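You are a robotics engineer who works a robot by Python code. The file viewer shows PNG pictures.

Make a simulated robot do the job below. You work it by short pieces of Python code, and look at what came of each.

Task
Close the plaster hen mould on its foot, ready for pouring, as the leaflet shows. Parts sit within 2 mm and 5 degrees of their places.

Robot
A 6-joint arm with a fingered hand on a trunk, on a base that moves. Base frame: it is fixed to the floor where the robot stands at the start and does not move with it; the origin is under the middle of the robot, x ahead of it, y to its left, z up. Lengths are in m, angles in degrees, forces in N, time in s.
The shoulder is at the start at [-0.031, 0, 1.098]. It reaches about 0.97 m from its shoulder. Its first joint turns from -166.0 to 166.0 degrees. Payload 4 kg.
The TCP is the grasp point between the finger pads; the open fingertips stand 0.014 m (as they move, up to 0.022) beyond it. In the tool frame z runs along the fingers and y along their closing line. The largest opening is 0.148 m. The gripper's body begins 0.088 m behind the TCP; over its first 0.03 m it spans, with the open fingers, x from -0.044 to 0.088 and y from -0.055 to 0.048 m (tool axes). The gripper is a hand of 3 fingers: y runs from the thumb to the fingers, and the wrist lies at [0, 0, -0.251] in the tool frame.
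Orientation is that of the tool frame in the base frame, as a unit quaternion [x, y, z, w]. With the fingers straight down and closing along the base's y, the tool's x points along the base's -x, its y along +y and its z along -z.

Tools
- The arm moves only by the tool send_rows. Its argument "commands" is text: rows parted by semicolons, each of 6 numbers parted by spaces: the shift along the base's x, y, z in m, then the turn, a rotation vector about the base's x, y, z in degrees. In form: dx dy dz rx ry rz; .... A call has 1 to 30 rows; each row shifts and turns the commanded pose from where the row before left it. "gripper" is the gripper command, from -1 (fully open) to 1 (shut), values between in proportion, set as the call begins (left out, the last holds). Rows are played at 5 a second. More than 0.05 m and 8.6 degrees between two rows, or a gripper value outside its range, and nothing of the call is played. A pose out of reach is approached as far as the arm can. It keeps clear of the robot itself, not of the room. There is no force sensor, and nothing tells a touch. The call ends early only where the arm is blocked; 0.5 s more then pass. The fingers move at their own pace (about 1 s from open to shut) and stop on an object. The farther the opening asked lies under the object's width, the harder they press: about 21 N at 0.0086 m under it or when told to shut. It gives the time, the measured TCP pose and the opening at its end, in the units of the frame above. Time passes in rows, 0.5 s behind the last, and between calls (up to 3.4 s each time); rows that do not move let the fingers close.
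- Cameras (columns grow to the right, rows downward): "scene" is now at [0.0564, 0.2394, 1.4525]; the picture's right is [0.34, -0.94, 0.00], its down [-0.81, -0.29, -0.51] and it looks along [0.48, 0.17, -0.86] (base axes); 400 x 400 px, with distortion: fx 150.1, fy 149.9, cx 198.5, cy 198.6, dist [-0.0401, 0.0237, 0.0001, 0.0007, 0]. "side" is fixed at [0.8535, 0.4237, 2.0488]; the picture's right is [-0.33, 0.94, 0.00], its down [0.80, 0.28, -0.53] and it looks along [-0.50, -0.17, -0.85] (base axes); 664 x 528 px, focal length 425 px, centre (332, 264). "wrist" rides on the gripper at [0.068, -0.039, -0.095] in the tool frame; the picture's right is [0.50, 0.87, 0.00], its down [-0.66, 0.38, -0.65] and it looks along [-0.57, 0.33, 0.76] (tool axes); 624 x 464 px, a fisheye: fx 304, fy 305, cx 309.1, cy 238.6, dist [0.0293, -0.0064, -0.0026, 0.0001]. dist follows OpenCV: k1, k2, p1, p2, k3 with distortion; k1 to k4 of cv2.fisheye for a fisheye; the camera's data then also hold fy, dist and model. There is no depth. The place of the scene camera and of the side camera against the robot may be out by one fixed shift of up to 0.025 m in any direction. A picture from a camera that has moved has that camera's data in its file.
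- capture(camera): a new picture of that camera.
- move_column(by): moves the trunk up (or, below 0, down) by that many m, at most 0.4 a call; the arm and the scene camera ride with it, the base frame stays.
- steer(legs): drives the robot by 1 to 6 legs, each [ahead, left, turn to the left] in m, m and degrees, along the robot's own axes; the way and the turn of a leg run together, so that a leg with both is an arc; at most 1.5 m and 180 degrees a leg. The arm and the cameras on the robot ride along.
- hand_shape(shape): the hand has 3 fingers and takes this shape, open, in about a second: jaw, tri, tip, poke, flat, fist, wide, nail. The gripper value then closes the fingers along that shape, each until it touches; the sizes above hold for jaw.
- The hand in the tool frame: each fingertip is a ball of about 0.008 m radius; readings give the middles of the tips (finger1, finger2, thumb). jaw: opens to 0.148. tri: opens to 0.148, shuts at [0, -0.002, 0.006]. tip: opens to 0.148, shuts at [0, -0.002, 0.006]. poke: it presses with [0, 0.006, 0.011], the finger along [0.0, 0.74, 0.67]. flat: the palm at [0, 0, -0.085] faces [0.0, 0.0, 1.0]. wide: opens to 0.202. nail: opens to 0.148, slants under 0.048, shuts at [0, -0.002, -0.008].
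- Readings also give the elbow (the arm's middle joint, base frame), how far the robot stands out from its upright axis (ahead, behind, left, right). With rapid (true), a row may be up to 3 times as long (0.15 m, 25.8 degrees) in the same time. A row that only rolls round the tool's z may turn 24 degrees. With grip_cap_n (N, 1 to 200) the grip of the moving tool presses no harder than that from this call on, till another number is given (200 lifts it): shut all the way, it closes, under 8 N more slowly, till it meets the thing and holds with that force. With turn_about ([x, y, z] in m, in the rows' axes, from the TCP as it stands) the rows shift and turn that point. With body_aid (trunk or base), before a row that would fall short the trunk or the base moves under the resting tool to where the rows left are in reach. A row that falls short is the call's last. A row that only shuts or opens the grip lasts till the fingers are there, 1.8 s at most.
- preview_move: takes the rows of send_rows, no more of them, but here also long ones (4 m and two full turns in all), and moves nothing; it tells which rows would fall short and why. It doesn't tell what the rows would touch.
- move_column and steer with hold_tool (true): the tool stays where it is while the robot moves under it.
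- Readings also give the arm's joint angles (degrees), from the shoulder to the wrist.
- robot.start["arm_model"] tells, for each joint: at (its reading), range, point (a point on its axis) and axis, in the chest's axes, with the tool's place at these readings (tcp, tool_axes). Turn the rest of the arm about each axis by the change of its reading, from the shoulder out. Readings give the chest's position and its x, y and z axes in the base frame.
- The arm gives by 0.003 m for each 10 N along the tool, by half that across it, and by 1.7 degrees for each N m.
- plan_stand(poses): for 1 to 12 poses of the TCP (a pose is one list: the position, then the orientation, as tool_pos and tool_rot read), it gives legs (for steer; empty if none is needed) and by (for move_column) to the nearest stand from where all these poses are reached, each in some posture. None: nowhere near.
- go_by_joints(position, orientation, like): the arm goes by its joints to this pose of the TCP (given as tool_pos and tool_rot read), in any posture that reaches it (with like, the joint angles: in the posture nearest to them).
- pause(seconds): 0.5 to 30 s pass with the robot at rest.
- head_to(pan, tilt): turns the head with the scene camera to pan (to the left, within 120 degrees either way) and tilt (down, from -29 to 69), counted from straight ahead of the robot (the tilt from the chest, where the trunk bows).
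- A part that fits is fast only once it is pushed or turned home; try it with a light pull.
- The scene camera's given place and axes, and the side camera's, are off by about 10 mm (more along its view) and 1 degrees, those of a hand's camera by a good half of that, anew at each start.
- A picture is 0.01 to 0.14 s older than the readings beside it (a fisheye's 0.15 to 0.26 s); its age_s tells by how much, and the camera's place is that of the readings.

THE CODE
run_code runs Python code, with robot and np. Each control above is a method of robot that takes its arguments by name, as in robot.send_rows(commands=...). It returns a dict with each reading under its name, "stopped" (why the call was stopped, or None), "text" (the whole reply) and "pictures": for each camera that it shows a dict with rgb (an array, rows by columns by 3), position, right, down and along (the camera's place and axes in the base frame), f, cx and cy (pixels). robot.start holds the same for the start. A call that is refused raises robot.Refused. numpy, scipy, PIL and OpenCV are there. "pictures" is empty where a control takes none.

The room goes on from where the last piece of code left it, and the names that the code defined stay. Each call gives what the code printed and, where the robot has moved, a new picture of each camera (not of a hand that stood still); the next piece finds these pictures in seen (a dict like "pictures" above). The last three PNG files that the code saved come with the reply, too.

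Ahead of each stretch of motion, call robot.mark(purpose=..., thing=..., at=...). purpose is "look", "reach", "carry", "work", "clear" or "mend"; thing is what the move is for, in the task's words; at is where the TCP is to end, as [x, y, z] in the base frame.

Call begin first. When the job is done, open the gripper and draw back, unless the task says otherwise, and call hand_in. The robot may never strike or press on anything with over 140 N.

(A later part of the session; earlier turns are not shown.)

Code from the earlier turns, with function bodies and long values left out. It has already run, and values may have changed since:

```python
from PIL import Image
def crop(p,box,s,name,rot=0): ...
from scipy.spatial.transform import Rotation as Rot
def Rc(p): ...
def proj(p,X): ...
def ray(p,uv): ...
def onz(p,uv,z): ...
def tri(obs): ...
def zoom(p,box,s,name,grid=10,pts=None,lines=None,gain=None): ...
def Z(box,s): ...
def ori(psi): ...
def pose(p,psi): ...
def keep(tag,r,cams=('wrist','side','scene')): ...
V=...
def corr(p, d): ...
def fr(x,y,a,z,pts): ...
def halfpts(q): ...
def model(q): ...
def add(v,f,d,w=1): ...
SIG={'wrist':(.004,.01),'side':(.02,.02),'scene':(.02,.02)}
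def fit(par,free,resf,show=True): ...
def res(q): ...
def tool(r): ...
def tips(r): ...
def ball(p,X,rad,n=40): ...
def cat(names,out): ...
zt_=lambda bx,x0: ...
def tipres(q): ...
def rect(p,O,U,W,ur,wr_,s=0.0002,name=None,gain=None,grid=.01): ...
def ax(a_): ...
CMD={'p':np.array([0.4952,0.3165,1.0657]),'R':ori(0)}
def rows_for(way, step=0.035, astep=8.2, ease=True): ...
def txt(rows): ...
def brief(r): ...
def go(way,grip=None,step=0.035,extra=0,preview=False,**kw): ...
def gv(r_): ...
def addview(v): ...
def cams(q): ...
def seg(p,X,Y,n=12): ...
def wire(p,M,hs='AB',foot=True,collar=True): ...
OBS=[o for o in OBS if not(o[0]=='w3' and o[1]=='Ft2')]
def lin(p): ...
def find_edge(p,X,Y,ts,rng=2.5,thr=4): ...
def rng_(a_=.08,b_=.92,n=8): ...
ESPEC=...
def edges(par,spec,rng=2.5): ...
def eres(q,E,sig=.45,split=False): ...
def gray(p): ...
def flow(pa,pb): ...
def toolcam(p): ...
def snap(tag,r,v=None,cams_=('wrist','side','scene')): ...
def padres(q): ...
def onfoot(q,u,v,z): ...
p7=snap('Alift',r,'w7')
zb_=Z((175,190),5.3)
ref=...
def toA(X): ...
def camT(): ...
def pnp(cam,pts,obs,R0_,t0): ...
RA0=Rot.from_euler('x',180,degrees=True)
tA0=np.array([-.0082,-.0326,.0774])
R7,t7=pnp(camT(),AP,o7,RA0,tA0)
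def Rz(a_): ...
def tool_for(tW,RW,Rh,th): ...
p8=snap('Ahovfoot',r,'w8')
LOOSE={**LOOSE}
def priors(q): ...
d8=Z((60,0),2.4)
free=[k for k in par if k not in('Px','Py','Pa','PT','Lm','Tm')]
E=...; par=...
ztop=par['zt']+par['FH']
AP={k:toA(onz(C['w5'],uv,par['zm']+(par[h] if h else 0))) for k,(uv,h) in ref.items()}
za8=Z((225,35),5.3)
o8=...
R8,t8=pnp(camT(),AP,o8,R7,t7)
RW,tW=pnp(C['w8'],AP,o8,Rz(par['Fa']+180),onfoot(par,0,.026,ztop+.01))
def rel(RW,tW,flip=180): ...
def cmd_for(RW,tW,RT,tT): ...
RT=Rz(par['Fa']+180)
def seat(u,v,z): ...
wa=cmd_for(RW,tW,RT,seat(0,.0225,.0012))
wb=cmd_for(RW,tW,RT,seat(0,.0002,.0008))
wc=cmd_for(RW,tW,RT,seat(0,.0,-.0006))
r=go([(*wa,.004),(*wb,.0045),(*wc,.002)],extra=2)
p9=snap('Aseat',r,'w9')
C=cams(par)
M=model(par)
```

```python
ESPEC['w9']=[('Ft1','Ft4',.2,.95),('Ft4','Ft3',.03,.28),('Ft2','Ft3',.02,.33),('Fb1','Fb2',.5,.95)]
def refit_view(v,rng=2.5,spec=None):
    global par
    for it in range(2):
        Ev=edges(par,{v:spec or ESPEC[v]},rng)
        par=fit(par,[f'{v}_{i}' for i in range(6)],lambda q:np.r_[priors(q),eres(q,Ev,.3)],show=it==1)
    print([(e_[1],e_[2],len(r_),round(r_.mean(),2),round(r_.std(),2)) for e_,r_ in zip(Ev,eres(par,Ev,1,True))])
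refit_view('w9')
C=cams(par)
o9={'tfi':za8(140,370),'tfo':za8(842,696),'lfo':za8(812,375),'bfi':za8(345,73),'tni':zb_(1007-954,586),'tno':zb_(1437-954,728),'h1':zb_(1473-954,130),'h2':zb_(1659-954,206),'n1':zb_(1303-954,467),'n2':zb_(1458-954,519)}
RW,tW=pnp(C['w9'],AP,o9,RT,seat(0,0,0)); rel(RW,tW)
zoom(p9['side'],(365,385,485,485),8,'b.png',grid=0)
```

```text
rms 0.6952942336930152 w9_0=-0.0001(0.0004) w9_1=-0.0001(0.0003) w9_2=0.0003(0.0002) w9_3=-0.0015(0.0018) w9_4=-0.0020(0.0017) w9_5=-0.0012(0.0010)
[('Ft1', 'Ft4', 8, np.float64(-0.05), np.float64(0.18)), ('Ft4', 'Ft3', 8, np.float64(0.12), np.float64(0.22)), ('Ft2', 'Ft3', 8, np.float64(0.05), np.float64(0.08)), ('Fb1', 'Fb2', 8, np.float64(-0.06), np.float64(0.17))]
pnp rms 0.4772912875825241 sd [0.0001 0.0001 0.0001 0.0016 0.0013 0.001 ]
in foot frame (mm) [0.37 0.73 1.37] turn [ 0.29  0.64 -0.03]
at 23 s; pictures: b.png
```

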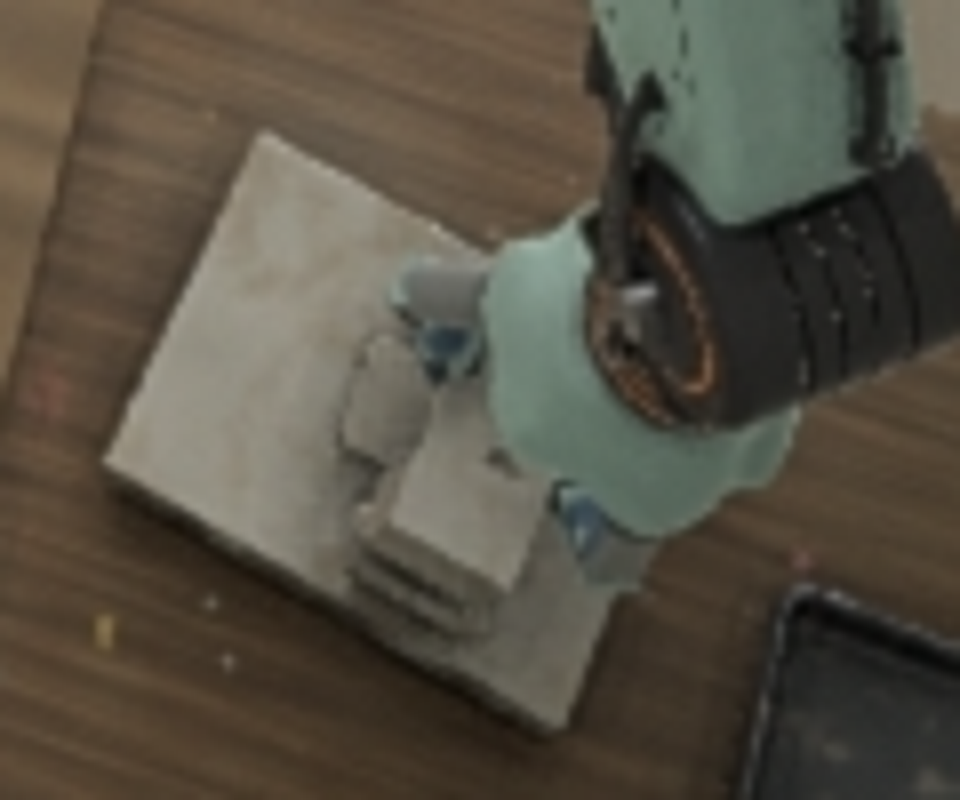

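```python
cT=camT()
def onplane(cam,uv,n,d):
    r_=ray(cam,uv)[0]; n=np.array(n); return cam['position']+r_*(d-n@cam['position'])/(n@r_)
for nm,uvs in {'open':[(99.5,156.5),(77.5,233.5)],'r54':[(157,180),(72.5,234)],'grip':[(202,196),(108,234)]}.items():
    print('thumb',nm,[onplane(cT,uvs[0],(1,0,0),.0095),onplane(cT,uvs[1],(1,0,0),.0115)])
n1=np.array([.5,-np.sqrt(3)/2,0]); e1=np.array([np.sqrt(3)/2,.5,0])
for nm,uvs in {'open':[(511.5,151),(536,231.5)],'r54':[(472,163.5),(535,230.5)],'grip':[(386.5,199),(464.5,239)]}.items():
    o=[onplane(cT,uvs[0],n1,.0095),onplane(cT,uvs[1],n1,.0115)]
    print('f1',nm,[(round(x@e1,4),round(x[2],4)) for x in o])
C=cams(par)
rect(C['w2'],(par['Bx'],par['By'],par['zm']),ax(par['Ba']),(0,0,1),(-.065,.065),(-.01,.1),name='t1.png',gain=(60,200))
V['w7']=(p7['wrist'],'wrist'); C=cams(par)
rect(C['w7'],(par['Bx'],par['By'],par['zm']),ax(par['Ba']),(0,0,1),(-.065,.065),(-.01,.1),name='t2.png',gain=(40,200))
cat(['t1.png','t2.png'],'a.png')
```

```text
thumb open [array([ 0.0095, -0.0779, -0.016 ]), array([ 0.0115, -0.0657, -0.0477])]
thumb r54 [array([ 0.0095, -0.0571, -0.0157]), array([ 0.0115, -0.0666, -0.0484])]
thumb grip [array([ 0.0095, -0.0421, -0.0144]), array([ 0.0115, -0.0591, -0.0442])]
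f1 open [(np.float64(0.0778), np.float64(-0.0169)), (np.float64(0.0655), np.float64(-0.0493))]
f1 r54 [(np.float64(0.0646), np.float64(-0.0144)), (np.float64(0.0655), np.float64(-0.0489))]
f1 grip [(np.float64(0.0353), np.float64(-0.0128)), (np.float64(0.0499), np.float64(-0.0425))]
at 23 s; pictures: a.png
```

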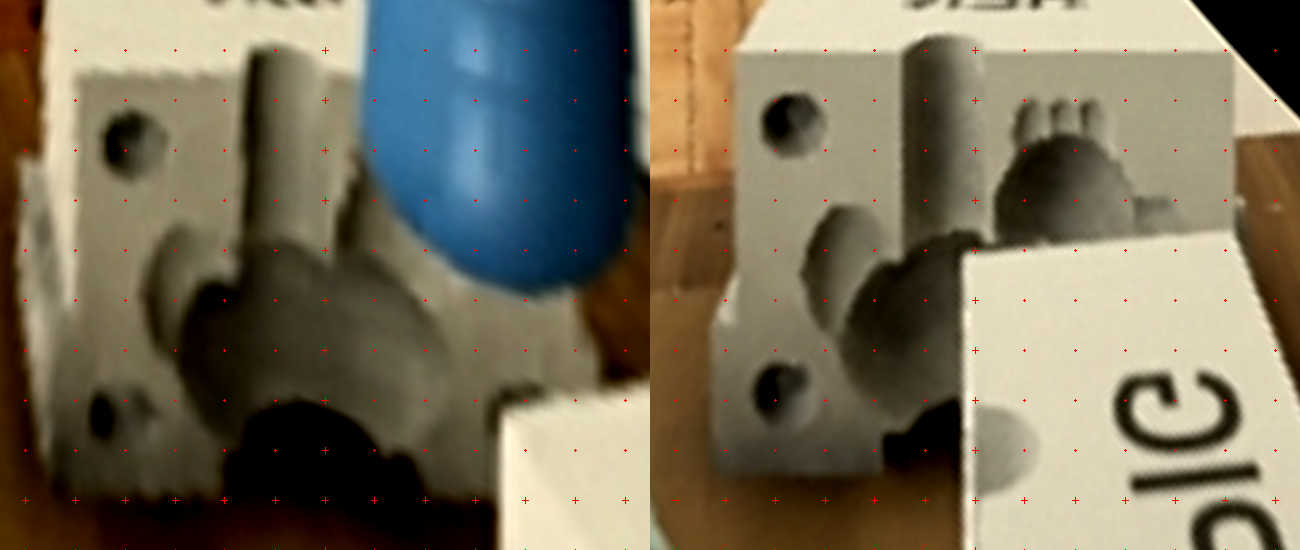

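```python
V.pop('w7'); C=cams(par)
print('leaflet', tri([(C['w1'],(312,241)),(C['sd'],(351,483))]), tri([(C['w1'],(273,415)),(C['s1'],(277,121))]), tri([(C['w0'],(196,424)),(C['sd'],(147,497))]),tri([(C['w0'],(232,273)),(C['sd'],(205,444))]))
GB=fr(par['Bx'],par['By'],par['Ba'],0.8445,[(-0.0082,-0.0326,0)])[0]; print(GB)
robot.mark(purpose='clear',thing='first hen half',at=(CMD['p']+[0,0,.045]).tolist())
r=go([],grip=gv(.054),extra=1)
p10=snap('Arel',r,None,('wrist',))
r=go([(CMD['p']+[0,0,.045],CMD['R'],.016)])
p11=snap('Aup',r,None,('wrist',))
robot.mark(purpose='reach',thing='second hen half',at=GB.tolist())
psiB=par['Ba']-180
way=[(np.array([0.585,0.37,0.93]),-92),(GB+[0,0,.06],psiB)]
r=go(way,extra=2)
p12=snap('Bhov',r,'w12')
C=cams(par);M=model(par)
zoom(p12['wrist'],(60,0,560,400),2.4,'b.png',grid=0,lines=wire(C['w12'],M,'B',foot=False))
Image.fromarray(np.hstack([p10['wrist']['rgb'][0:380,90:480],p11['wrist']['rgb'][0:380,90:480]])).resize((1560,760),Image.BICUBIC).save('a.png')
```

```text
leaflet (array([0.7293, 0.45  , 0.7594]), [array([0.1, 0. ]), array([-0.1,  0. ])]) (array([0.867 , 0.4553, 1.0225]), [array([-1.1,  1.5]), array([-0.5,  0.6])]) (array([0.9125, 0.0439, 1.0233]), [array([-0.8,  0.1]), array([0.8, 0.1])]) (array([0.7657, 0.0312, 0.7606]), [array([-0.,  0.]), array([ 0., -0.])])
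[0.6291 0.106  0.8445]
t 23.9 pos [0.5647 0.6241 0.8619] err [ 0.3 -0.9  1.3] rot err [-0.21  0.07 -0.33] gap 0.0936 stopped None 
 joints [-32.8, 38.8, 0.0, 88.7, -9.2, 45.5, -37.6] tips [[0.0459, 0.0267, 0.0046], [-0.0464, 0.0287, 0.0064], [-0.0005, -0.0539, 0.0056]]
cam-derived tcp [0.5664 0.6239 0.8618] err [ 1.9 -1.1  1.2] [-0.24  0.04 -0.3 ]
t 25.0 pos [0.5645 0.6241 0.9065] err [ 0.1 -0.9  0.9] rot err [-0.24 -0.15 -0.33] gap 0.0928 stopped None 
 joints [-33.2, 34.7, 0.0, 87.9, -8.6, 50.3, -38.2] tips [[0.0459, 0.0267, 0.0046], [-0.0464, 0.0287, 0.0064], [0.0002, -0.054, 0.0056]]
cam-derived tcp [0.565  0.6238 0.9071] err [ 0.6 -1.2  1.5] [-0.12  0.08 -0.34]
t 29.5 pos [0.6298 0.1068 0.904 ] err [ 0.7  0.8 -0.5] rot err [-0.13  0.22 -0.26] gap 0.0928 stopped None 
 joints [22.3, 37.6, 0.0, 81.1, 4.0, 53.2, 55.6] tips [[0.0459, 0.0267, 0.0046], [-0.0464, 0.0287, 0.0064], [0.0002, -0.054, 0.0056]]
cam-derived tcp [0.6302 0.105  0.9051] err [ 1.1 -1.1  0.6] [-0.13  0.14 -0.3 ]
at 29 s; pictures: scene, wrist, side, b.png, a.png
```

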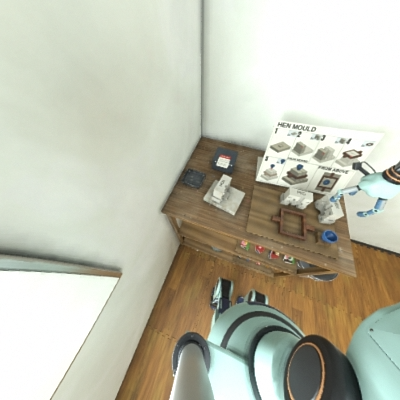

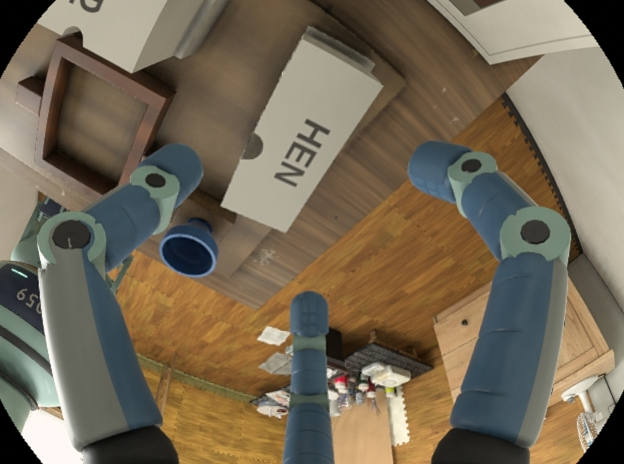

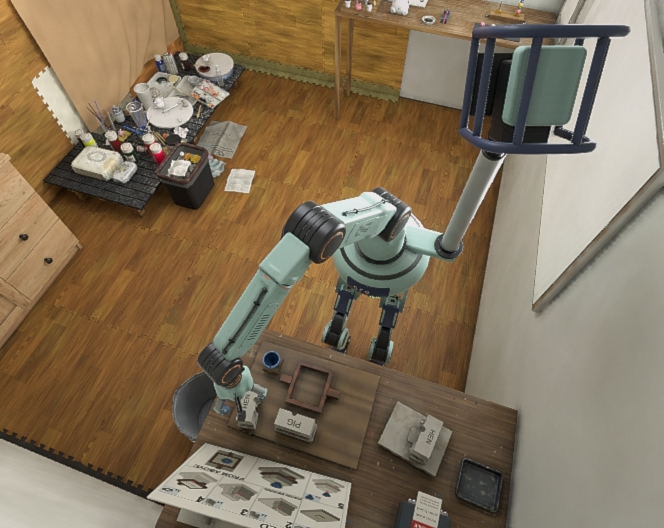

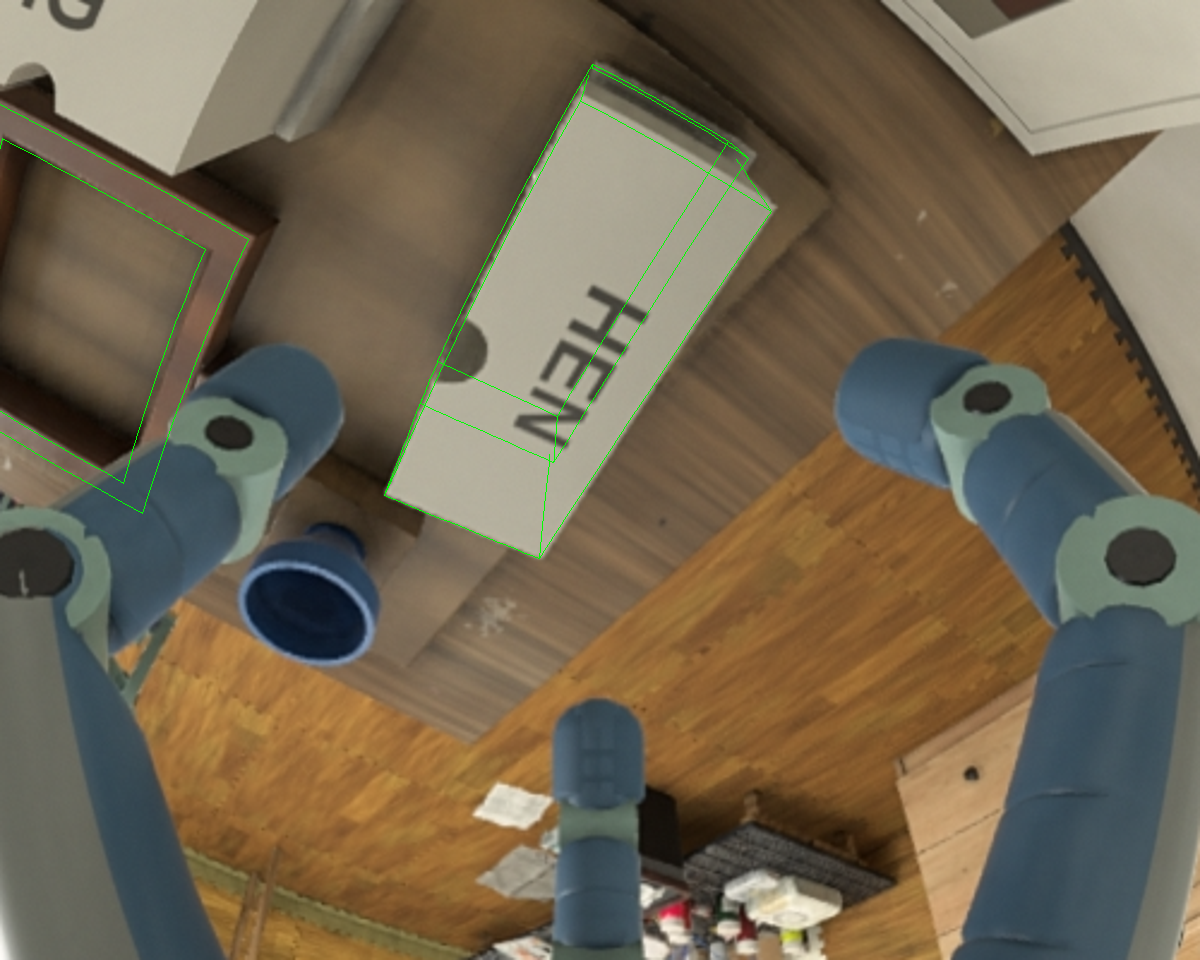

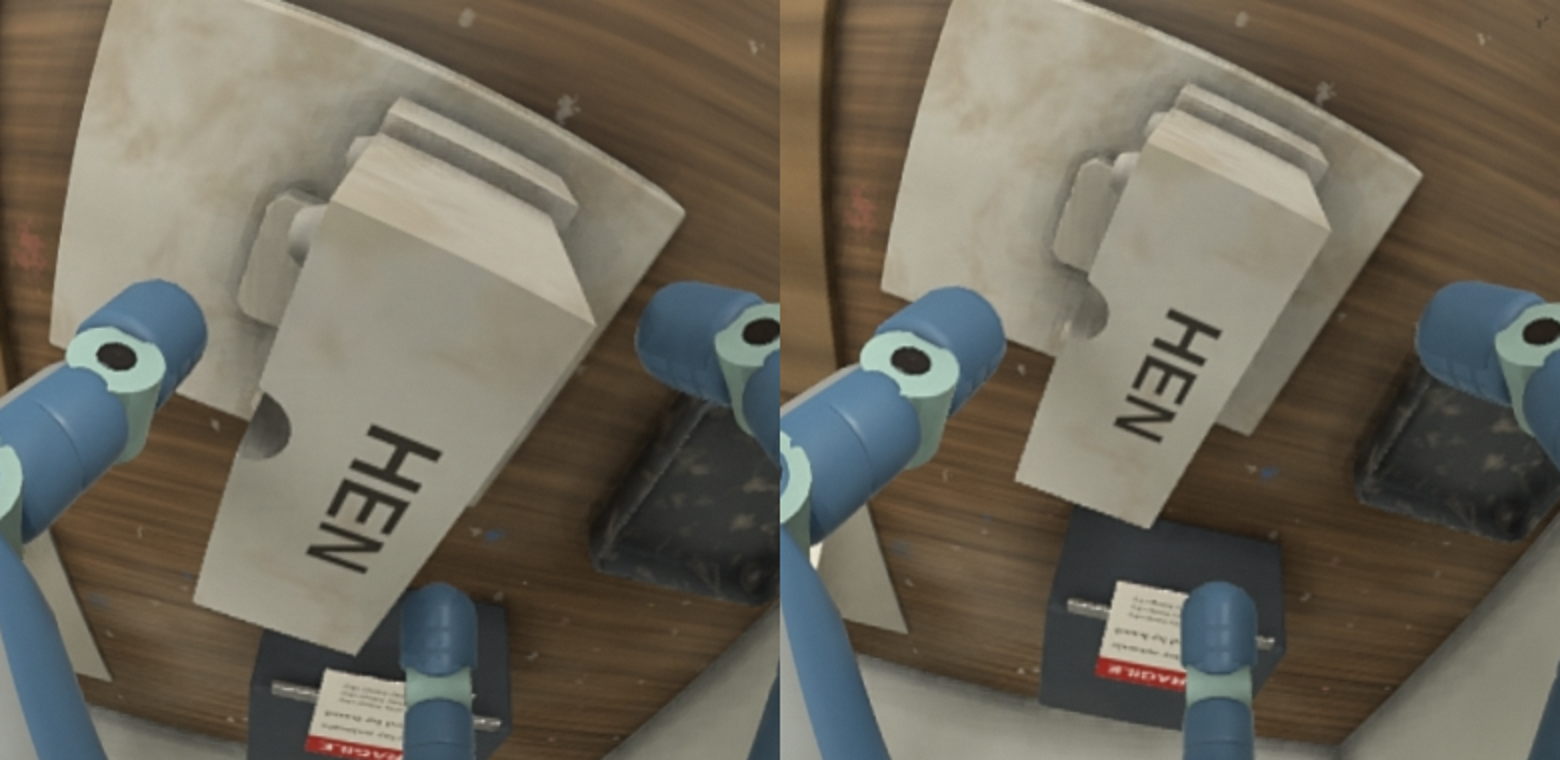

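```python
V['w10']=(p10['wrist'],'wrist'); addview('w10'); V['w11']=(p11['wrist'],'wrist'); addview('w11'); LOOSE['w11']=(.003,.002)
_model=model
s0=seat(0,0,0)
par.update(Dx=s0[0],Dy=s0[1],Da=par['Fa']+180,Dz=0.,Ex=s0[0],Ey=s0[1],Ea=par['Fa'],Ez=0.)
def model(q):
    M=_model(q); hp=halfpts(q); ks=list(hp); hv=np.array([hp[k] for k in ks])
    for h in 'DE':
        for k,X in zip(ks,fr(q[h+'x'],q[h+'y'],q[h+'a'],q['zt']+q['FH']+q[h+'z'],hv)): M[h+k]=X
    return M
ESPEC['w12']=[('Btno','Btni'),('Btfo','Btno'),('Btfi','Btfo'),('Btni','Btfi',.03,.25),('Ci3','Ci4',.1,.9),('Co3','Co4',.3,.95),('Ci4','Ci1',.05,.6)]
ESPEC['w10']=[('Ft1','Ft4',.2,.8),('Ft2','Ft3',.02,.33),('Fb1','Fb2',.5,.95),('Dtno','Dtni'),('Dtfo','Dtno',.4,.95),('Dtfi','Dtfo'),('Dtni','Dtfi',.03,.4),('Dlfo','Dlfi'),('Dbfo','Dbfi')]
ESPEC['w11']=[('Ft1','Ft4',.2,.95),('Ft2','Ft3',.02,.9),('Fb1','Fb2',.5,.95),('Dtno','Dtni'),('Dtfo','Dtno',.6,.95),('Dtfi','Dtfo'),('Dtni','Dtfi',.03,.3),('Dlfo','Dlfi'),('Dbfo','Dbfi')]
add('w12',d8,dict(U=(309,612)))
for v in('w10','w11','w12'): refit_view(v,4)
free=[k for k in par if k not in('Px','Py','Pa','PT','Lm','Tm','Ex','Ey','Ea','Ez','Dz') and not k.startswith('w7')]
def full(q): return np.r_[.5*res(q)[:2*len(OBS)],priors(q),eres(q,E),.3*tipres(q),padres(q)]
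for it in range(2):
    E=edges(par,ESPEC,2.5)
    par=fit(par,free,full,show=False)
print({k:round(par[k],4) for k in par if k[0] in 'FzBDHLTCU' or k.startswith(('wrist','w12'))})
for e_,r_ in zip(E,eres(par,E,1,True)): 
    if e_[0] in('w10','w11','w12'): print(e_[:3],len(r_),round(r_.mean(),2),round(r_.std(),2))
C=cams(par);M=model(par); ztop=par['zt']+par['FH']
rel(Rz(par['Da']),np.array([par['Dx'],par['Dy'],ztop]))
rect(C['w12'],(par['Bx'],par['By'],par['zm']+par['H']),ax(par['Ba']),ax(par['Ba']+90),(-.065,.065),(-.06,.02),s=.00012,name='a.png')
```

```text
rms 1.3739225203495111 w10_0=-0.0001(0.0002) w10_1=-0.0019(0.0001) w10_2=0.0014(0.0001) w10_3=-0.0013(0.0006) w10_4=-0.0045(0.0012) w10_5=0.0022(0.0009)
[('Ft1', 'Ft4', 8, np.float64(0.43), np.float64(0.17)), ('Ft2', 'Ft3', 8, np.float64(-0.66), np.float64(0.09)), ('Fb1', 'Fb2', 8, np.float64(-0.22), np.float64(0.05)), ('Dtno', 'Dtni', 8, np.float64(0.14), np.float64(0.13)), ('Dtfo', 'Dtno', 8, np.float64(0.65), np.float64(1.12)), ('Dtfi', 'Dtfo', 8, np.float64(-0.2), np.float64(0.12)), ('Dtni', 'Dtfi', 8, np.float64(0.18), np.float64(0.12)), ('Dlfo', 'Dlfi', 8, np.float64(-0.43), np.float64(0.09)), ('Dbfo', 'Dbfi', 8, np.float64(-0.2), np.float64(0.07))]
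rms 0.9027314120991707 w11_0=0.0004(0.0002) w11_1=-0.0023(0.0002) w11_2=0.0033(0.0001) w11_3=-0.0040(0.0008) w11_4=-0.0032(0.0013) w11_5=0.0001(0.0010)
[('Ft1', 'Ft4', 8, np.float64(0.35), np.float64(0.09)), ('Ft2', 'Ft3', 8, np.float64(-0.48), np.float64(0.05)), ('Fb1', 'Fb2', 8, np.float64(-0.16), np.float64(0.12)), ('Dtno', 'Dtni', 8, np.float64(0.16), np.float64(0.13)), ('Dtfo', 'Dtno', 8, np.float64(0.26), np.float64(0.05)), ('Dtfi', 'Dtfo', 8, np.float64(-0.13), np.float64(0.14)), ('Dtni', 'Dtfi', 8, np.float64(0.2), np.float64(0.11)), ('Dlfo', 'Dlfi', 7, np.float64(-0.28), np.float64(0.13)), ('Dbfo', 'Dbfi', 8, np.float64(-0.21), np.float64(0.1))]
rms 2.0159563146583346 w12_0=0.0043(0.0004) w12_1=0.0002(0.0005) w12_2=0.0035(0.0002) w12_3=0.0041(0.0028) w12_4=-0.0296(0.0020) w12_5=-0.0075(0.0007)
[('Btno', 'Btni', 8, np.float64(-0.03), np.float64(0.09)), ('Btfo', 'Btno', 8, np.float64(0.24), np.float64(0.35)), ('Btfi', 'Btfo', 8, np.float64(0.04), np.float64(0.16)), ('Btni', 'Btfi', 8, np.float64(0.51), np.float64(0.18)), ('Ci3', 'Ci4', 7, np.float64(-0.75), np.float64(0.38)), ('Co3', 'Co4', 8, np.float64(0.28), np.float64(0.11)), ('Ci4', 'Ci1', 8, np.float64(0.54), np.float64(0.6))]
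{'zt': 0.7604, 'zm': 0.7668, 'Bx': 0.6325, 'By': 0.1405, 'Ba': 10.0698, 'Lt': 0.1011, 'Tt': 0.0426, 'H': 0.0865, 'Lf': 0.1114, 'Tf': 0.0473, 'Hf': 0.0311, 'Lm': 0.106, 'Tm': 0.044, 'Fx': 0.5633, 'Fy': 0.5865, 'Fa': -10.5227, 'FL': 0.1707, 'FW': 0.1307, 'FH': 0.0236, 'Cx': 0.5241, 'Cy': 0.255, 'Ca': 1.8873, 'CL': 0.1275, 'CW': 0.1106, 'Cl': 0.106, 'Cw': 0.0872, 'CH': 0.0205, 'Ux': 0.4959, 'Uy': 0.1255, 'Uz': 0.821, 'wrist0': 0.0019, 'wrist1': -0.0026, 'wrist2': 0.0027, 'wrist3': -0.0033, 'wrist4': -0.0037, 'wrist5': 0.0114, 'w12_0': 0.0001, 'w12_1': -0.0005, 'w12_2': 0.001, 'w12_3': 0.002, 'w12_4': -0.0038, 'w12_5': -0.0007, 'Dx': 0.5645, 'Dy': 0.5865, 'Da': 169.5311, 'Dz': 0.0}
('w12', 'Btno', 'Btni') 8 0.09 0.13
('w12', 'Btfo', 'Btno') 8 0.07 0.06
('w12', 'Btfi', 'Btfo') 8 0.13 0.4
('w12', 'Btni', 'Btfi') 8 0.22 0.21
('w12', 'Ci3', 'Ci4') 7 -0.17 0.35
('w12', 'Co3', 'Co4') 8 0.13 0.05
('w12', 'Ci4', 'Ci1') 8 0.21 0.31
('w10', 'Ft1', 'Ft4') 8 -0.0 0.12
('w10', 'Ft2', 'Ft3') 8 -0.0 0.1
('w10', 'Fb1', 'Fb2') 8 -0.02 0.07
('w10', 'Dtno', 'Dtni') 8 0.03 0.08
('w10', 'Dtfo', 'Dtno') 7 -0.02 0.08
('w10', 'Dtfi', 'Dtfo') 8 0.0 0.16
('w10', 'Dtni', 'Dtfi') 8 -0.02 0.1
('w10', 'Dlfo', 'Dlfi') 8 -0.04 0.09
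('w10', 'Dbfo', 'Dbfi') 8 0.02 0.08
('w11', 'Ft1', 'Ft4') 8 0.01 0.05
('w11', 'Ft2', 'Ft3') 8 -0.0 0.05
('w11', 'Fb1', 'Fb2') 8 0.02 0.08
('w11', 'Dtno', 'Dtni') 8 -0.02 0.11
('w11', 'Dtfo', 'Dtno') 8 0.05 0.05
('w11', 'Dtfi', 'Dtfo') 8 -0.01 0.13
('w11', 'Dtni', 'Dtfi') 8 0.06 0.12
('w11', 'Dlfo', 'Dlfi') 8 0.04 0.11
('w11', 'Dbfo', 'Dbfi') 8 -0.03 0.08
in foot frame (mm) [0.47 0.48 0.  ] turn [0.   0.   0.05]
at 29 s; pictures: a.png
```

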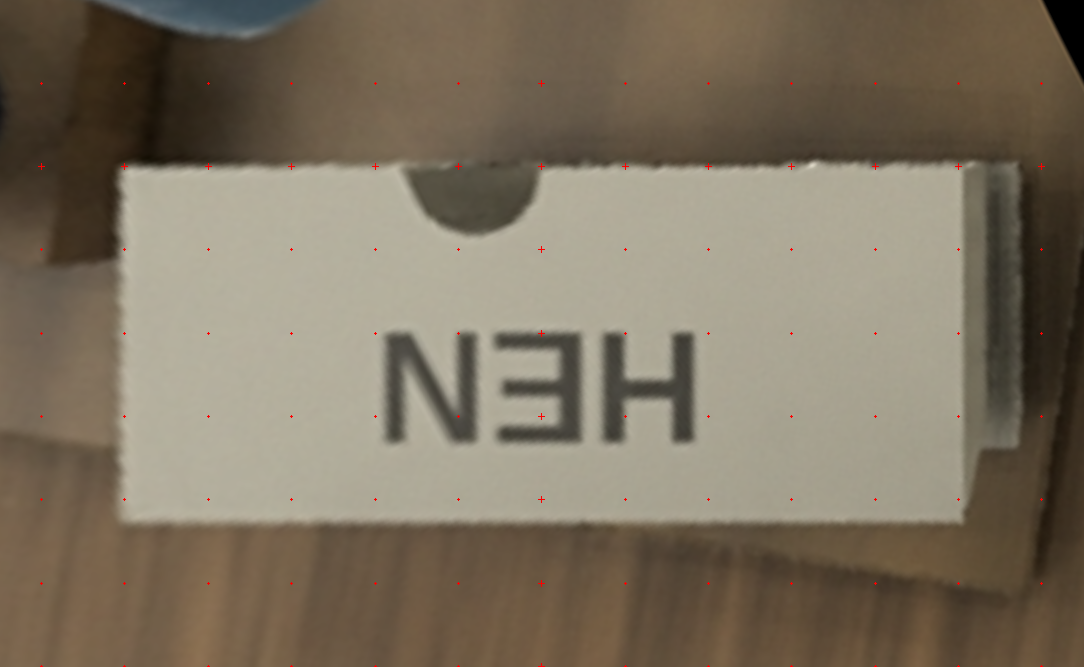

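```python
def actual(v):
    cq=cams(par)[v]; cT=camT()
    R=Rot.from_matrix(Rc(cq).T@Rc(cT)); return cq['position']-R.apply(cT['position']),R
ta,Ra=actual('w12'); print(ta,(ta-CMD['p'])*1000,(Ra*CMD['R'].inv()).as_rotvec(degrees=True))
GB=fr(par['Bx'],par['By'],par['Ba'],0.8447,[(-0.0082,-0.0335,0)])[0]
tB,RB=cmd_for(Ra,ta,ori(par['Ba']-180),GB); print(GB,tB)
robot.mark(purpose='reach',thing='second hen half',at=GB.tolist())
r=go([(tB+[0,0,.025],RB,.018),(tB,RB,.0125)],extra=1)
p13=snap('Bpre',r,None,('wrist',))
r=go([],grip=1,extra=1)
p14=snap('Bgrip',r,None,('wrist',))
robot.mark(purpose='carry',thing='second hen half',at=onfoot(par,-0.0082,-0.057,0.861).tolist())
r=go([(tB+[0,0,.01],CMD['R'],.01),(tB+[0,0,.05],CMD['R'],.02)],extra=1)
p15=snap('Blift',r,None)
Image.fromarray(np.hstack([p[ 'wrist']['rgb'][0:380,130:480] for p in(p13,p14,p15)])).resize((1890,684),Image.BICUBIC).save('a.png')
```

```text
[0.6299 0.1051 0.9038] [ 0.8001 -0.9447 -0.7034] [ 0.0932  0.1667 -0.4113]
[0.6303 0.1061 0.8447] [0.6295 0.107  0.8454]
t 30.7 pos [0.63   0.107  0.8436] err [ 0.5 -0.  -1.8] rot err [ 0.11 -0.06 -0.38] gap 0.0928 stopped None 
 joints [21.9, 42.8, 0.0, 82.3, 4.7, 46.4, 54.6] tips [[0.0459, 0.0267, 0.0046], [-0.0464, 0.0287, 0.0064], [0.0002, -0.054, 0.0056]]
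cam-derived tcp [0.6317 0.1071 0.843 ] err [ 2.2  0.  -2.4] [ 0.07 -0.26 -0.36]
t 32.9 pos [0.63   0.1065 0.8439] err [ 0.5 -0.5 -1.5] rot err [-0.   -0.07 -0.38] gap 0.0439 stopped None 
 joints [22.0, 42.8, 0.0, 82.4, 4.7, 46.4, 54.6] tips [[0.0267, 0.0145, 0.0062], [-0.0231, 0.0138, 0.006], [0.0, -0.0333, 0.0063]]
cam-derived tcp [0.6317 0.1067 0.8432] err [ 2.2 -0.4 -2.2] [ 0.06 -0.27 -0.34]
t 34.2 pos [0.6287 0.1074 0.8943] err [-0.8  0.4 -1.1] rot err [-0.   -0.07 -0.38] gap 0.0369 stopped None 
 joints [22.3, 38.1, 0.0, 82.1, 4.4, 51.4, 54.8] tips [[0.0101, 0.0108, 0.0009], [-0.0058, 0.0112, 0.0026], [0.0, -0.0333, 0.0063]]
cam-derived tcp [0.6305 0.1065 0.8949] err [ 1.  -0.6 -0.5] [ 0.07 -0.25 -0.24]
at 34 s; pictures: scene, wrist, side, a.png
```

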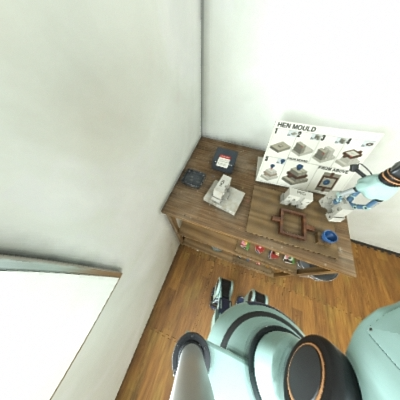

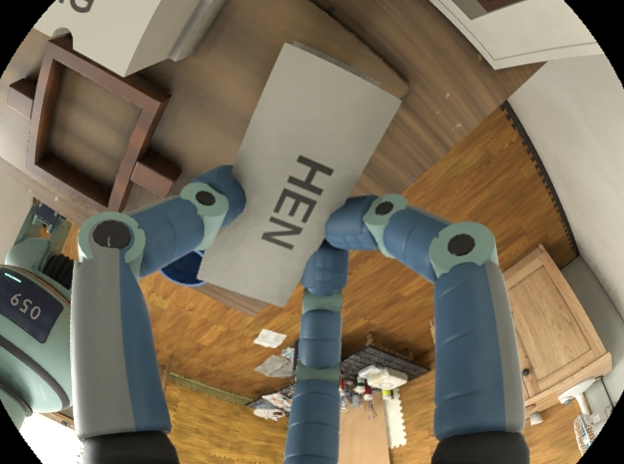

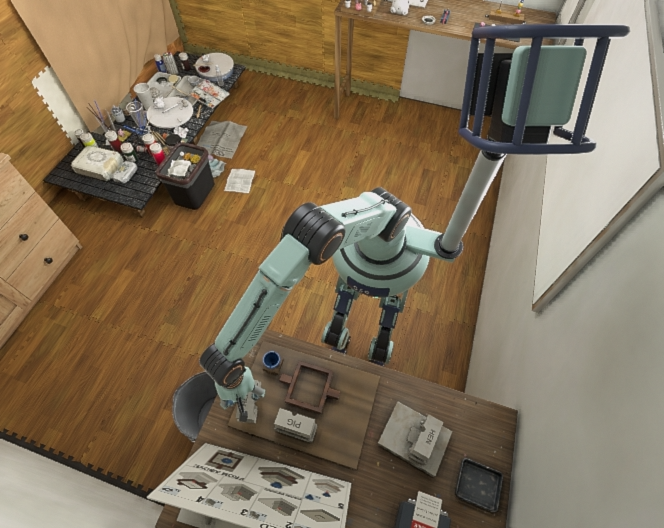

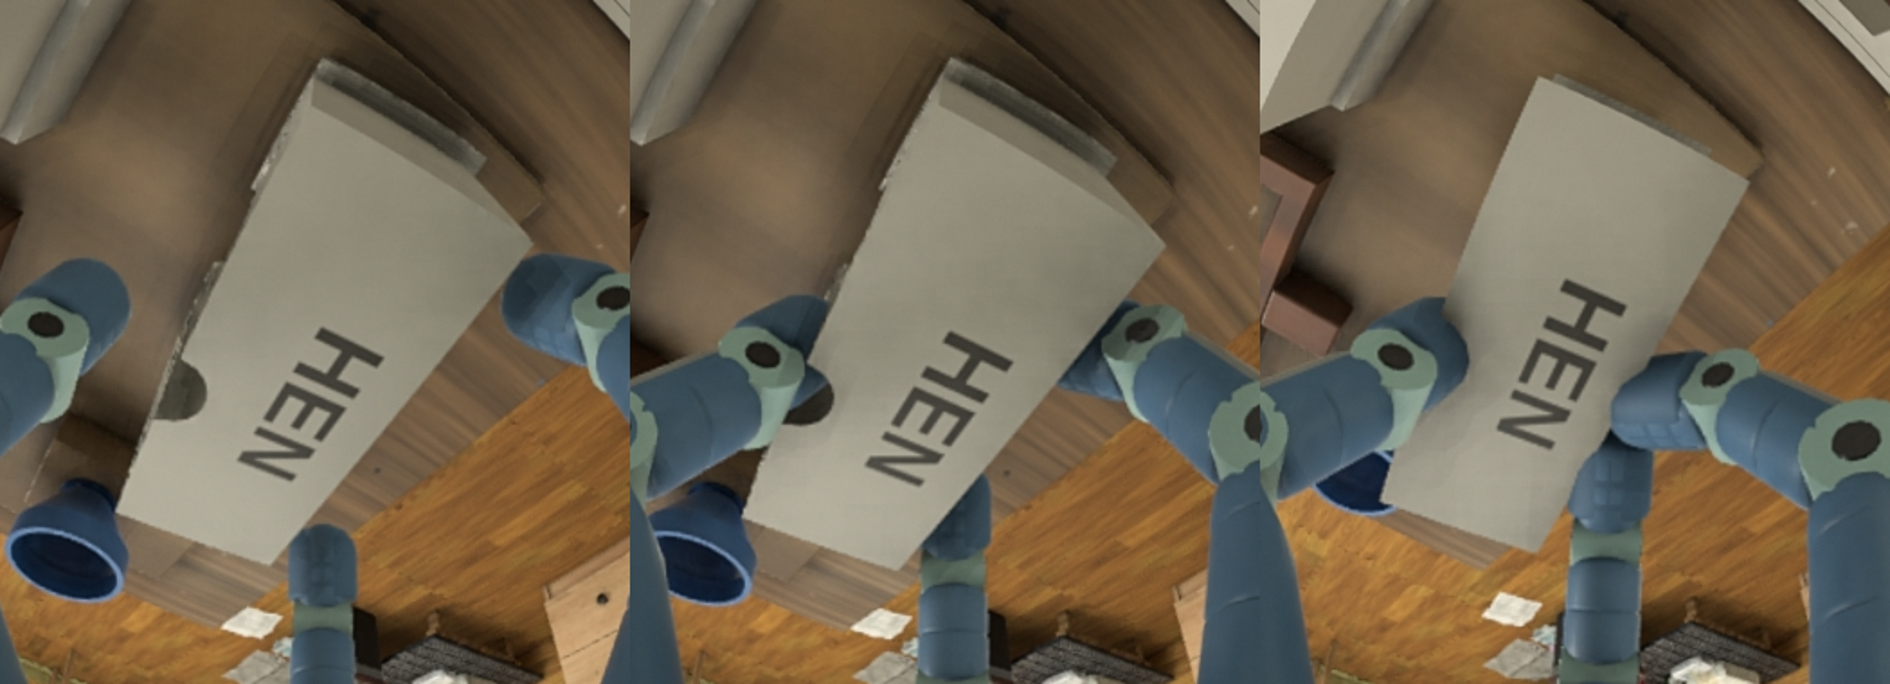

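```python
pn=robot.capture(camera='wrist')['pictures']['wrist']
zc=lambda i:(lambda x,y:(130+(x-630*i)/1.8-.5,y/1.8-.5))
z0,z2=zc(0),zc(2)
BP={'tfi':np.array([par['Lt']/2,0,par['H']]),'tfo':np.array([par['Lt']/2,-par['Tt'],par['H']]),'tni':np.array([-par['Lt']/2,0,par['H']]),'tno':np.array([-par['Lt']/2,-par['Tt'],par['H']])}
for k in('h1','h2','n1','n2'): BP[k]=AP[k]+[0,-.0003,par['H']-AP[k][2]]
o13=dict(tfi=z0(312,104),tfo=z0(533,243),tni=z0(116,513),tno=z0(272,565),h1=z0(324,326),h2=z0(384,358),n1=z0(237,464),n2=z0(292,483))
o15=dict(tfi=z2(1538,76),tfo=z2(1748,183),tni=z2(1381,502),tno=z2(1537,553),h1=z2(1567,278),h2=z2(1628,302),n1=z2(1496,433),n2=z2(1551,451))
for o in(o13,o15):
    R_,t_=pnp(camT(),BP,o,RA0,tA0); print((R_*RA0.inv()).as_rotvec(degrees=True),t_,'top mid',R_.apply([-.0082,-.021,par['H']])+t_)
print(flow(p15['wrist'],pn))
zoom(pn,(150,20,450,330),3.5,'a.png')
zoom(robot.capture(camera='scene')['pictures']['scene'],(300,160,400,250),9,'b.png',grid=0)
```

```text
pnp rms 0.6615622389197687 sd [0.0002 0.0004 0.0002 0.0051 0.0025 0.0011]
[ 0.5269 -0.6603 -0.149 ] [ 0.007  -0.0337  0.0787] top mid [-0.0001 -0.0119 -0.0077]
pnp rms 0.9276574425805924 sd [0.0003 0.0005 0.0002 0.0062 0.0031 0.0013]
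[-1.4506 -9.1524 -4.0473] [-0.0051 -0.0336  0.0877] top mid [ 0.002  -0.0147  0.0006]
[[-0.0112 -0.0112]
 [-0.0005  0.0011]
 [ 0.0117  0.0148]]
at 34 s; pictures: a.png, b.png
```

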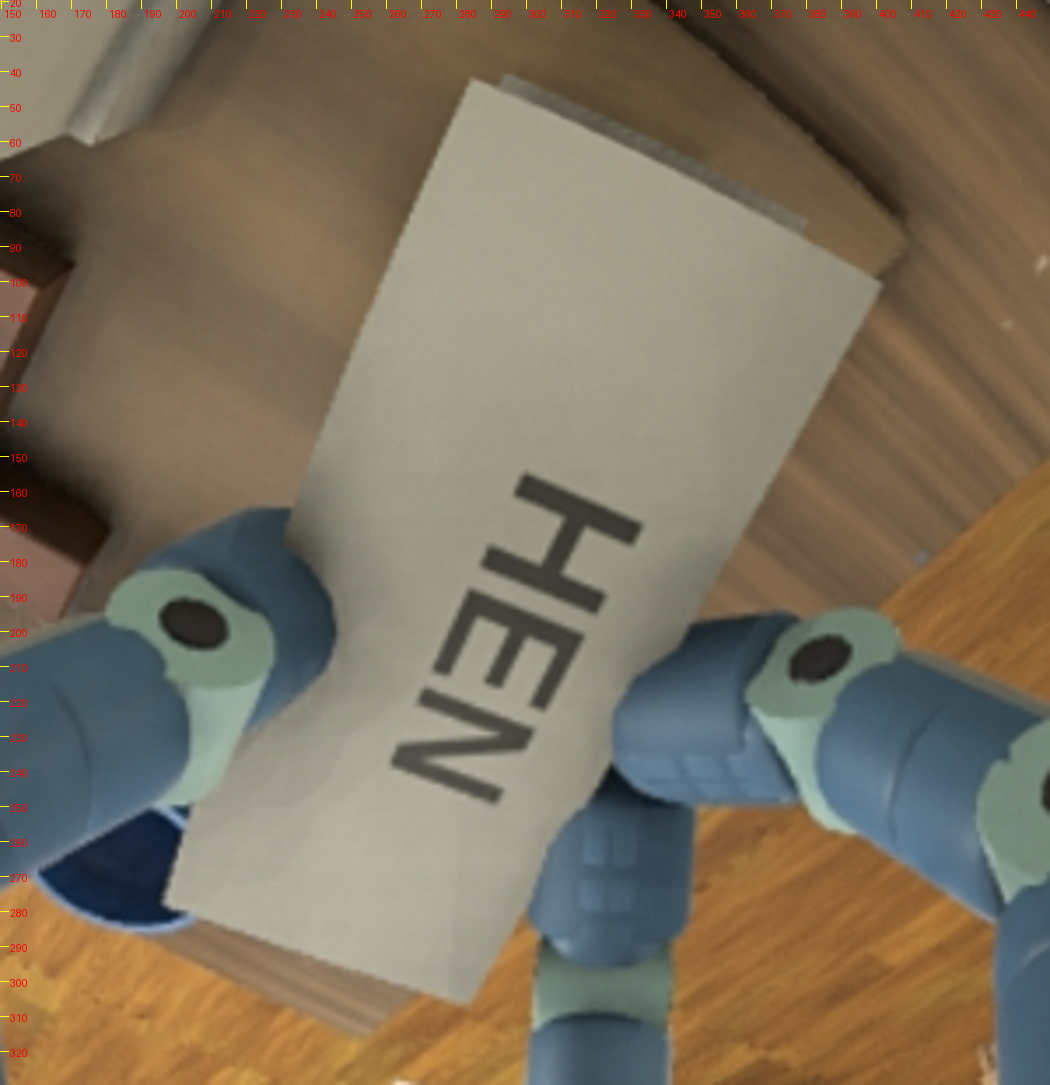

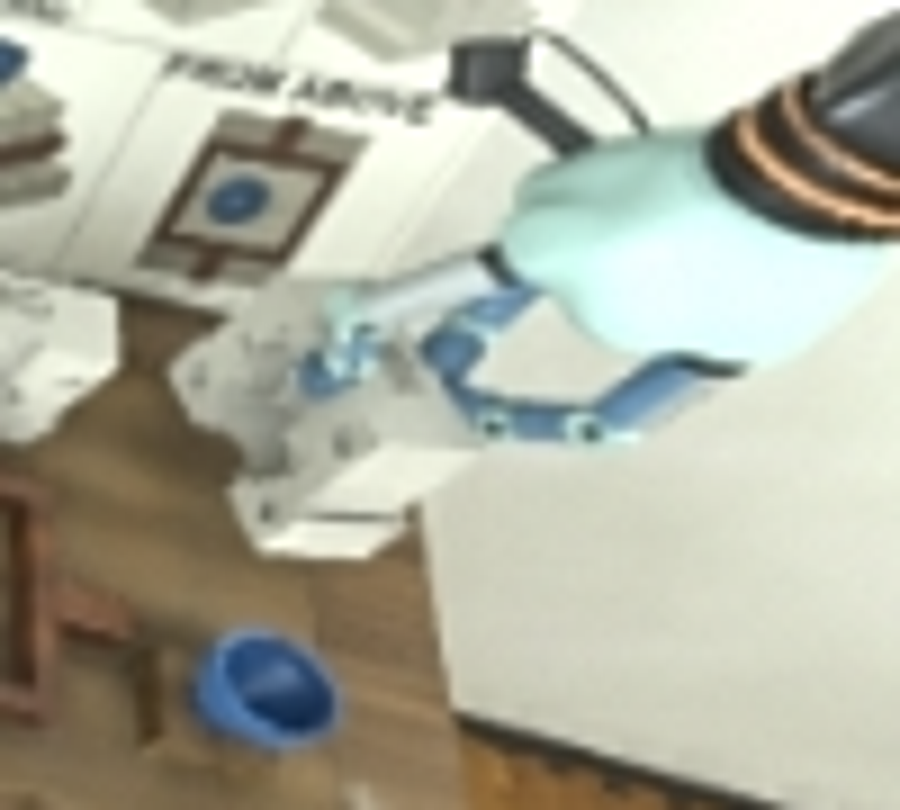

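```python
zq=Z((150,20),3.5)
o15=dict(tfi=zq(470,78),tfo=zq(882,284),tni=zq(163,904),tno=zq(469,1005),h1=zq(526,472),h2=zq(645,523),n1=zq(388,764),n2=zq(496,806))
cw=lambda p:corr(p,np.array([par[f'wrist{i}'] for i in range(6)]))
RW,tW=pnp(cw(pn),BP,o15,Rz(par['Ba']),np.array([par['Bx'],par['By'],par['zm']+.04])); print(tW,(RW*Rz(par['Ba']).inv()).as_rotvec(degrees=True))
top=RW.apply([0,0,par['H']])+tW; yaw=par['Ba']+(RW*Rz(par['Ba']).inv()).as_rotvec(degrees=True)[2]
w_a=cmd_for(RW,tW,Rz(yaw),np.array([top[0],top[1],par['zm']+.006])); w_b=cmd_for(RW,tW,Rz(yaw),np.array([top[0],top[1],par['zm']-.001]))
robot.mark(purpose='mend',thing='second hen half',at=w_b[0].tolist())
r=go([(*w_a,.008),(*w_b,.0036)],extra=1)
p16=snap('Bdown',r,None)
zoom(p16['wrist'],(150,20,450,330),3.5,'a.png')
```

```text
pnp rms 0.5228524449762391 sd [0.0003 0.0005 0.0002 0.0062 0.003  0.0012]
[0.6213 0.1379 0.8068] [-3.5823  7.629   4.2117]
t 36.0 pos [0.6306 0.1062 0.8535] err [ 1.3 -0.7  1.1] rot err [-0.05 -0.06 -0.22] gap 0.0374 stopped None 
 joints [24.8, 39.5, 0.0, 88.4, 16.2, 39.6, 43.0] tips [[0.0112, 0.0096, 0.002], [-0.0065, 0.0099, 0.0019], [0.0, -0.0355, 0.0062]]
cam-derived tcp [0.6309 0.1068 0.8529] err [ 1.6 -0.1  0.5] [-0.09 -0.11 -0.28]
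at 36 s; pictures: scene, wrist, side, a.png
```

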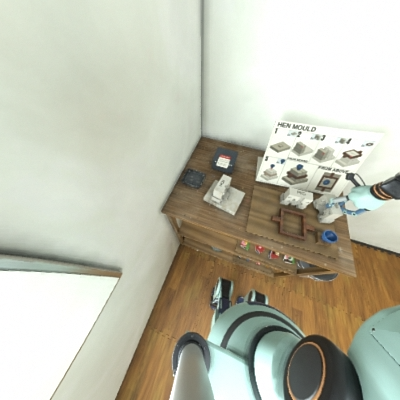

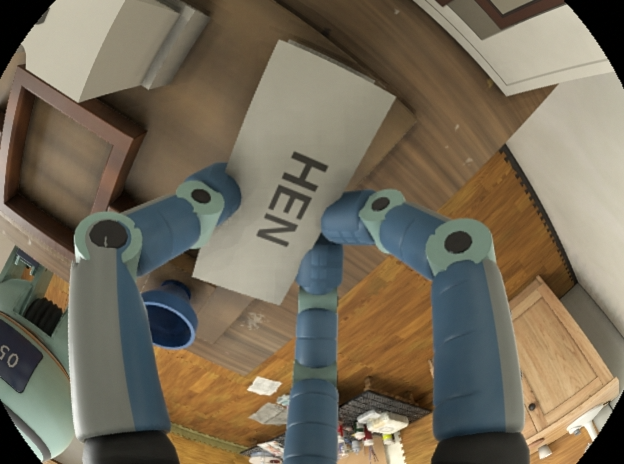

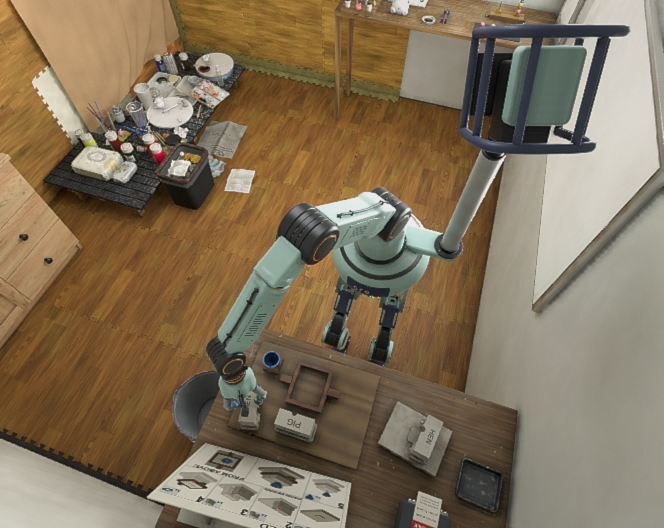

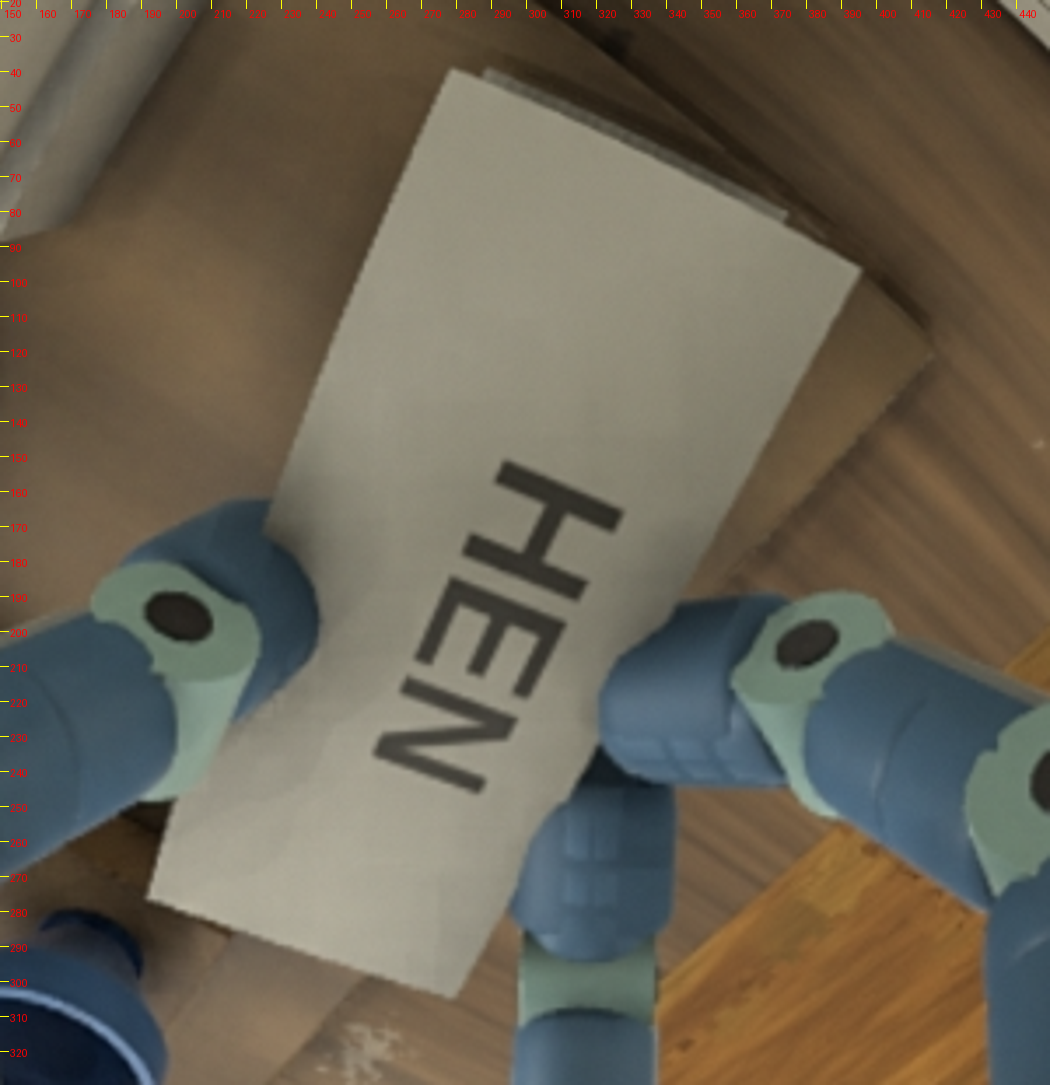

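```python
o16=dict(tfi=zq(449,68),tfo=zq(862,270),tni=zq(146,899),tno=zq(457,998),h1=zq(505,459),h2=zq(626,511),n1=zq(371,755),n2=zq(480,796))
RW,tW=pnp(cw(p16['wrist']),BP,o16,Rz(yaw),np.array([par['Bx'],par['By'],par['zm']])); print(tW,(RW*Rz(yaw).inv()).as_rotvec(degrees=True),yaw)
assert abs(tW[2]-par['zm'])<.003
r=go([],grip=gv(.054),extra=1)
p17=snap('Bopen',r,'w17',('wrist',))
par.update(Gx=float(tW[0]),Gy=float(tW[1]),Ga=float(yaw))
_model2=model
def model(q):
    M=_model2(q); hp=halfpts(q); ks=list(hp); hv=np.array([hp[k] for k in ks])
    for k,X in zip(ks,fr(q['Gx'],q['Gy'],q['Ga'],q['zm'],hv)): M['G'+k]=X
    return M
C=cams(par);M=model(par)
zoom(p17['wrist'],(60,0,560,400),2.4,'b.png',grid=0,lines=wire(C['w17'],M,'G',foot=False))
```

```text
pnp rms 0.46062364293640007 sd [0.0003 0.0005 0.0002 0.0062 0.0031 0.0011]
[0.6316 0.147  0.7665] [0.4211 0.7342 0.0052] 14.28148383065374
t 37.3 pos [0.6305 0.1062 0.8526] err [ 1.2 -0.7  0.2] rot err [ 0.07 -0.05 -0.33] gap 0.0919 stopped None 
 joints [24.8, 39.6, 0.0, 88.3, 16.3, 39.6, 43.0] tips [[0.0457, 0.0269, 0.0061], [-0.0458, 0.0272, 0.0068], [-0.0003, -0.0542, 0.0059]]
cam-derived tcp [0.6304 0.1052 0.8509] err [ 1.1 -1.8 -1.5] [ 0.06 -0.21 -0.25]
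at 37 s; pictures: scene, wrist, side, b.png
```

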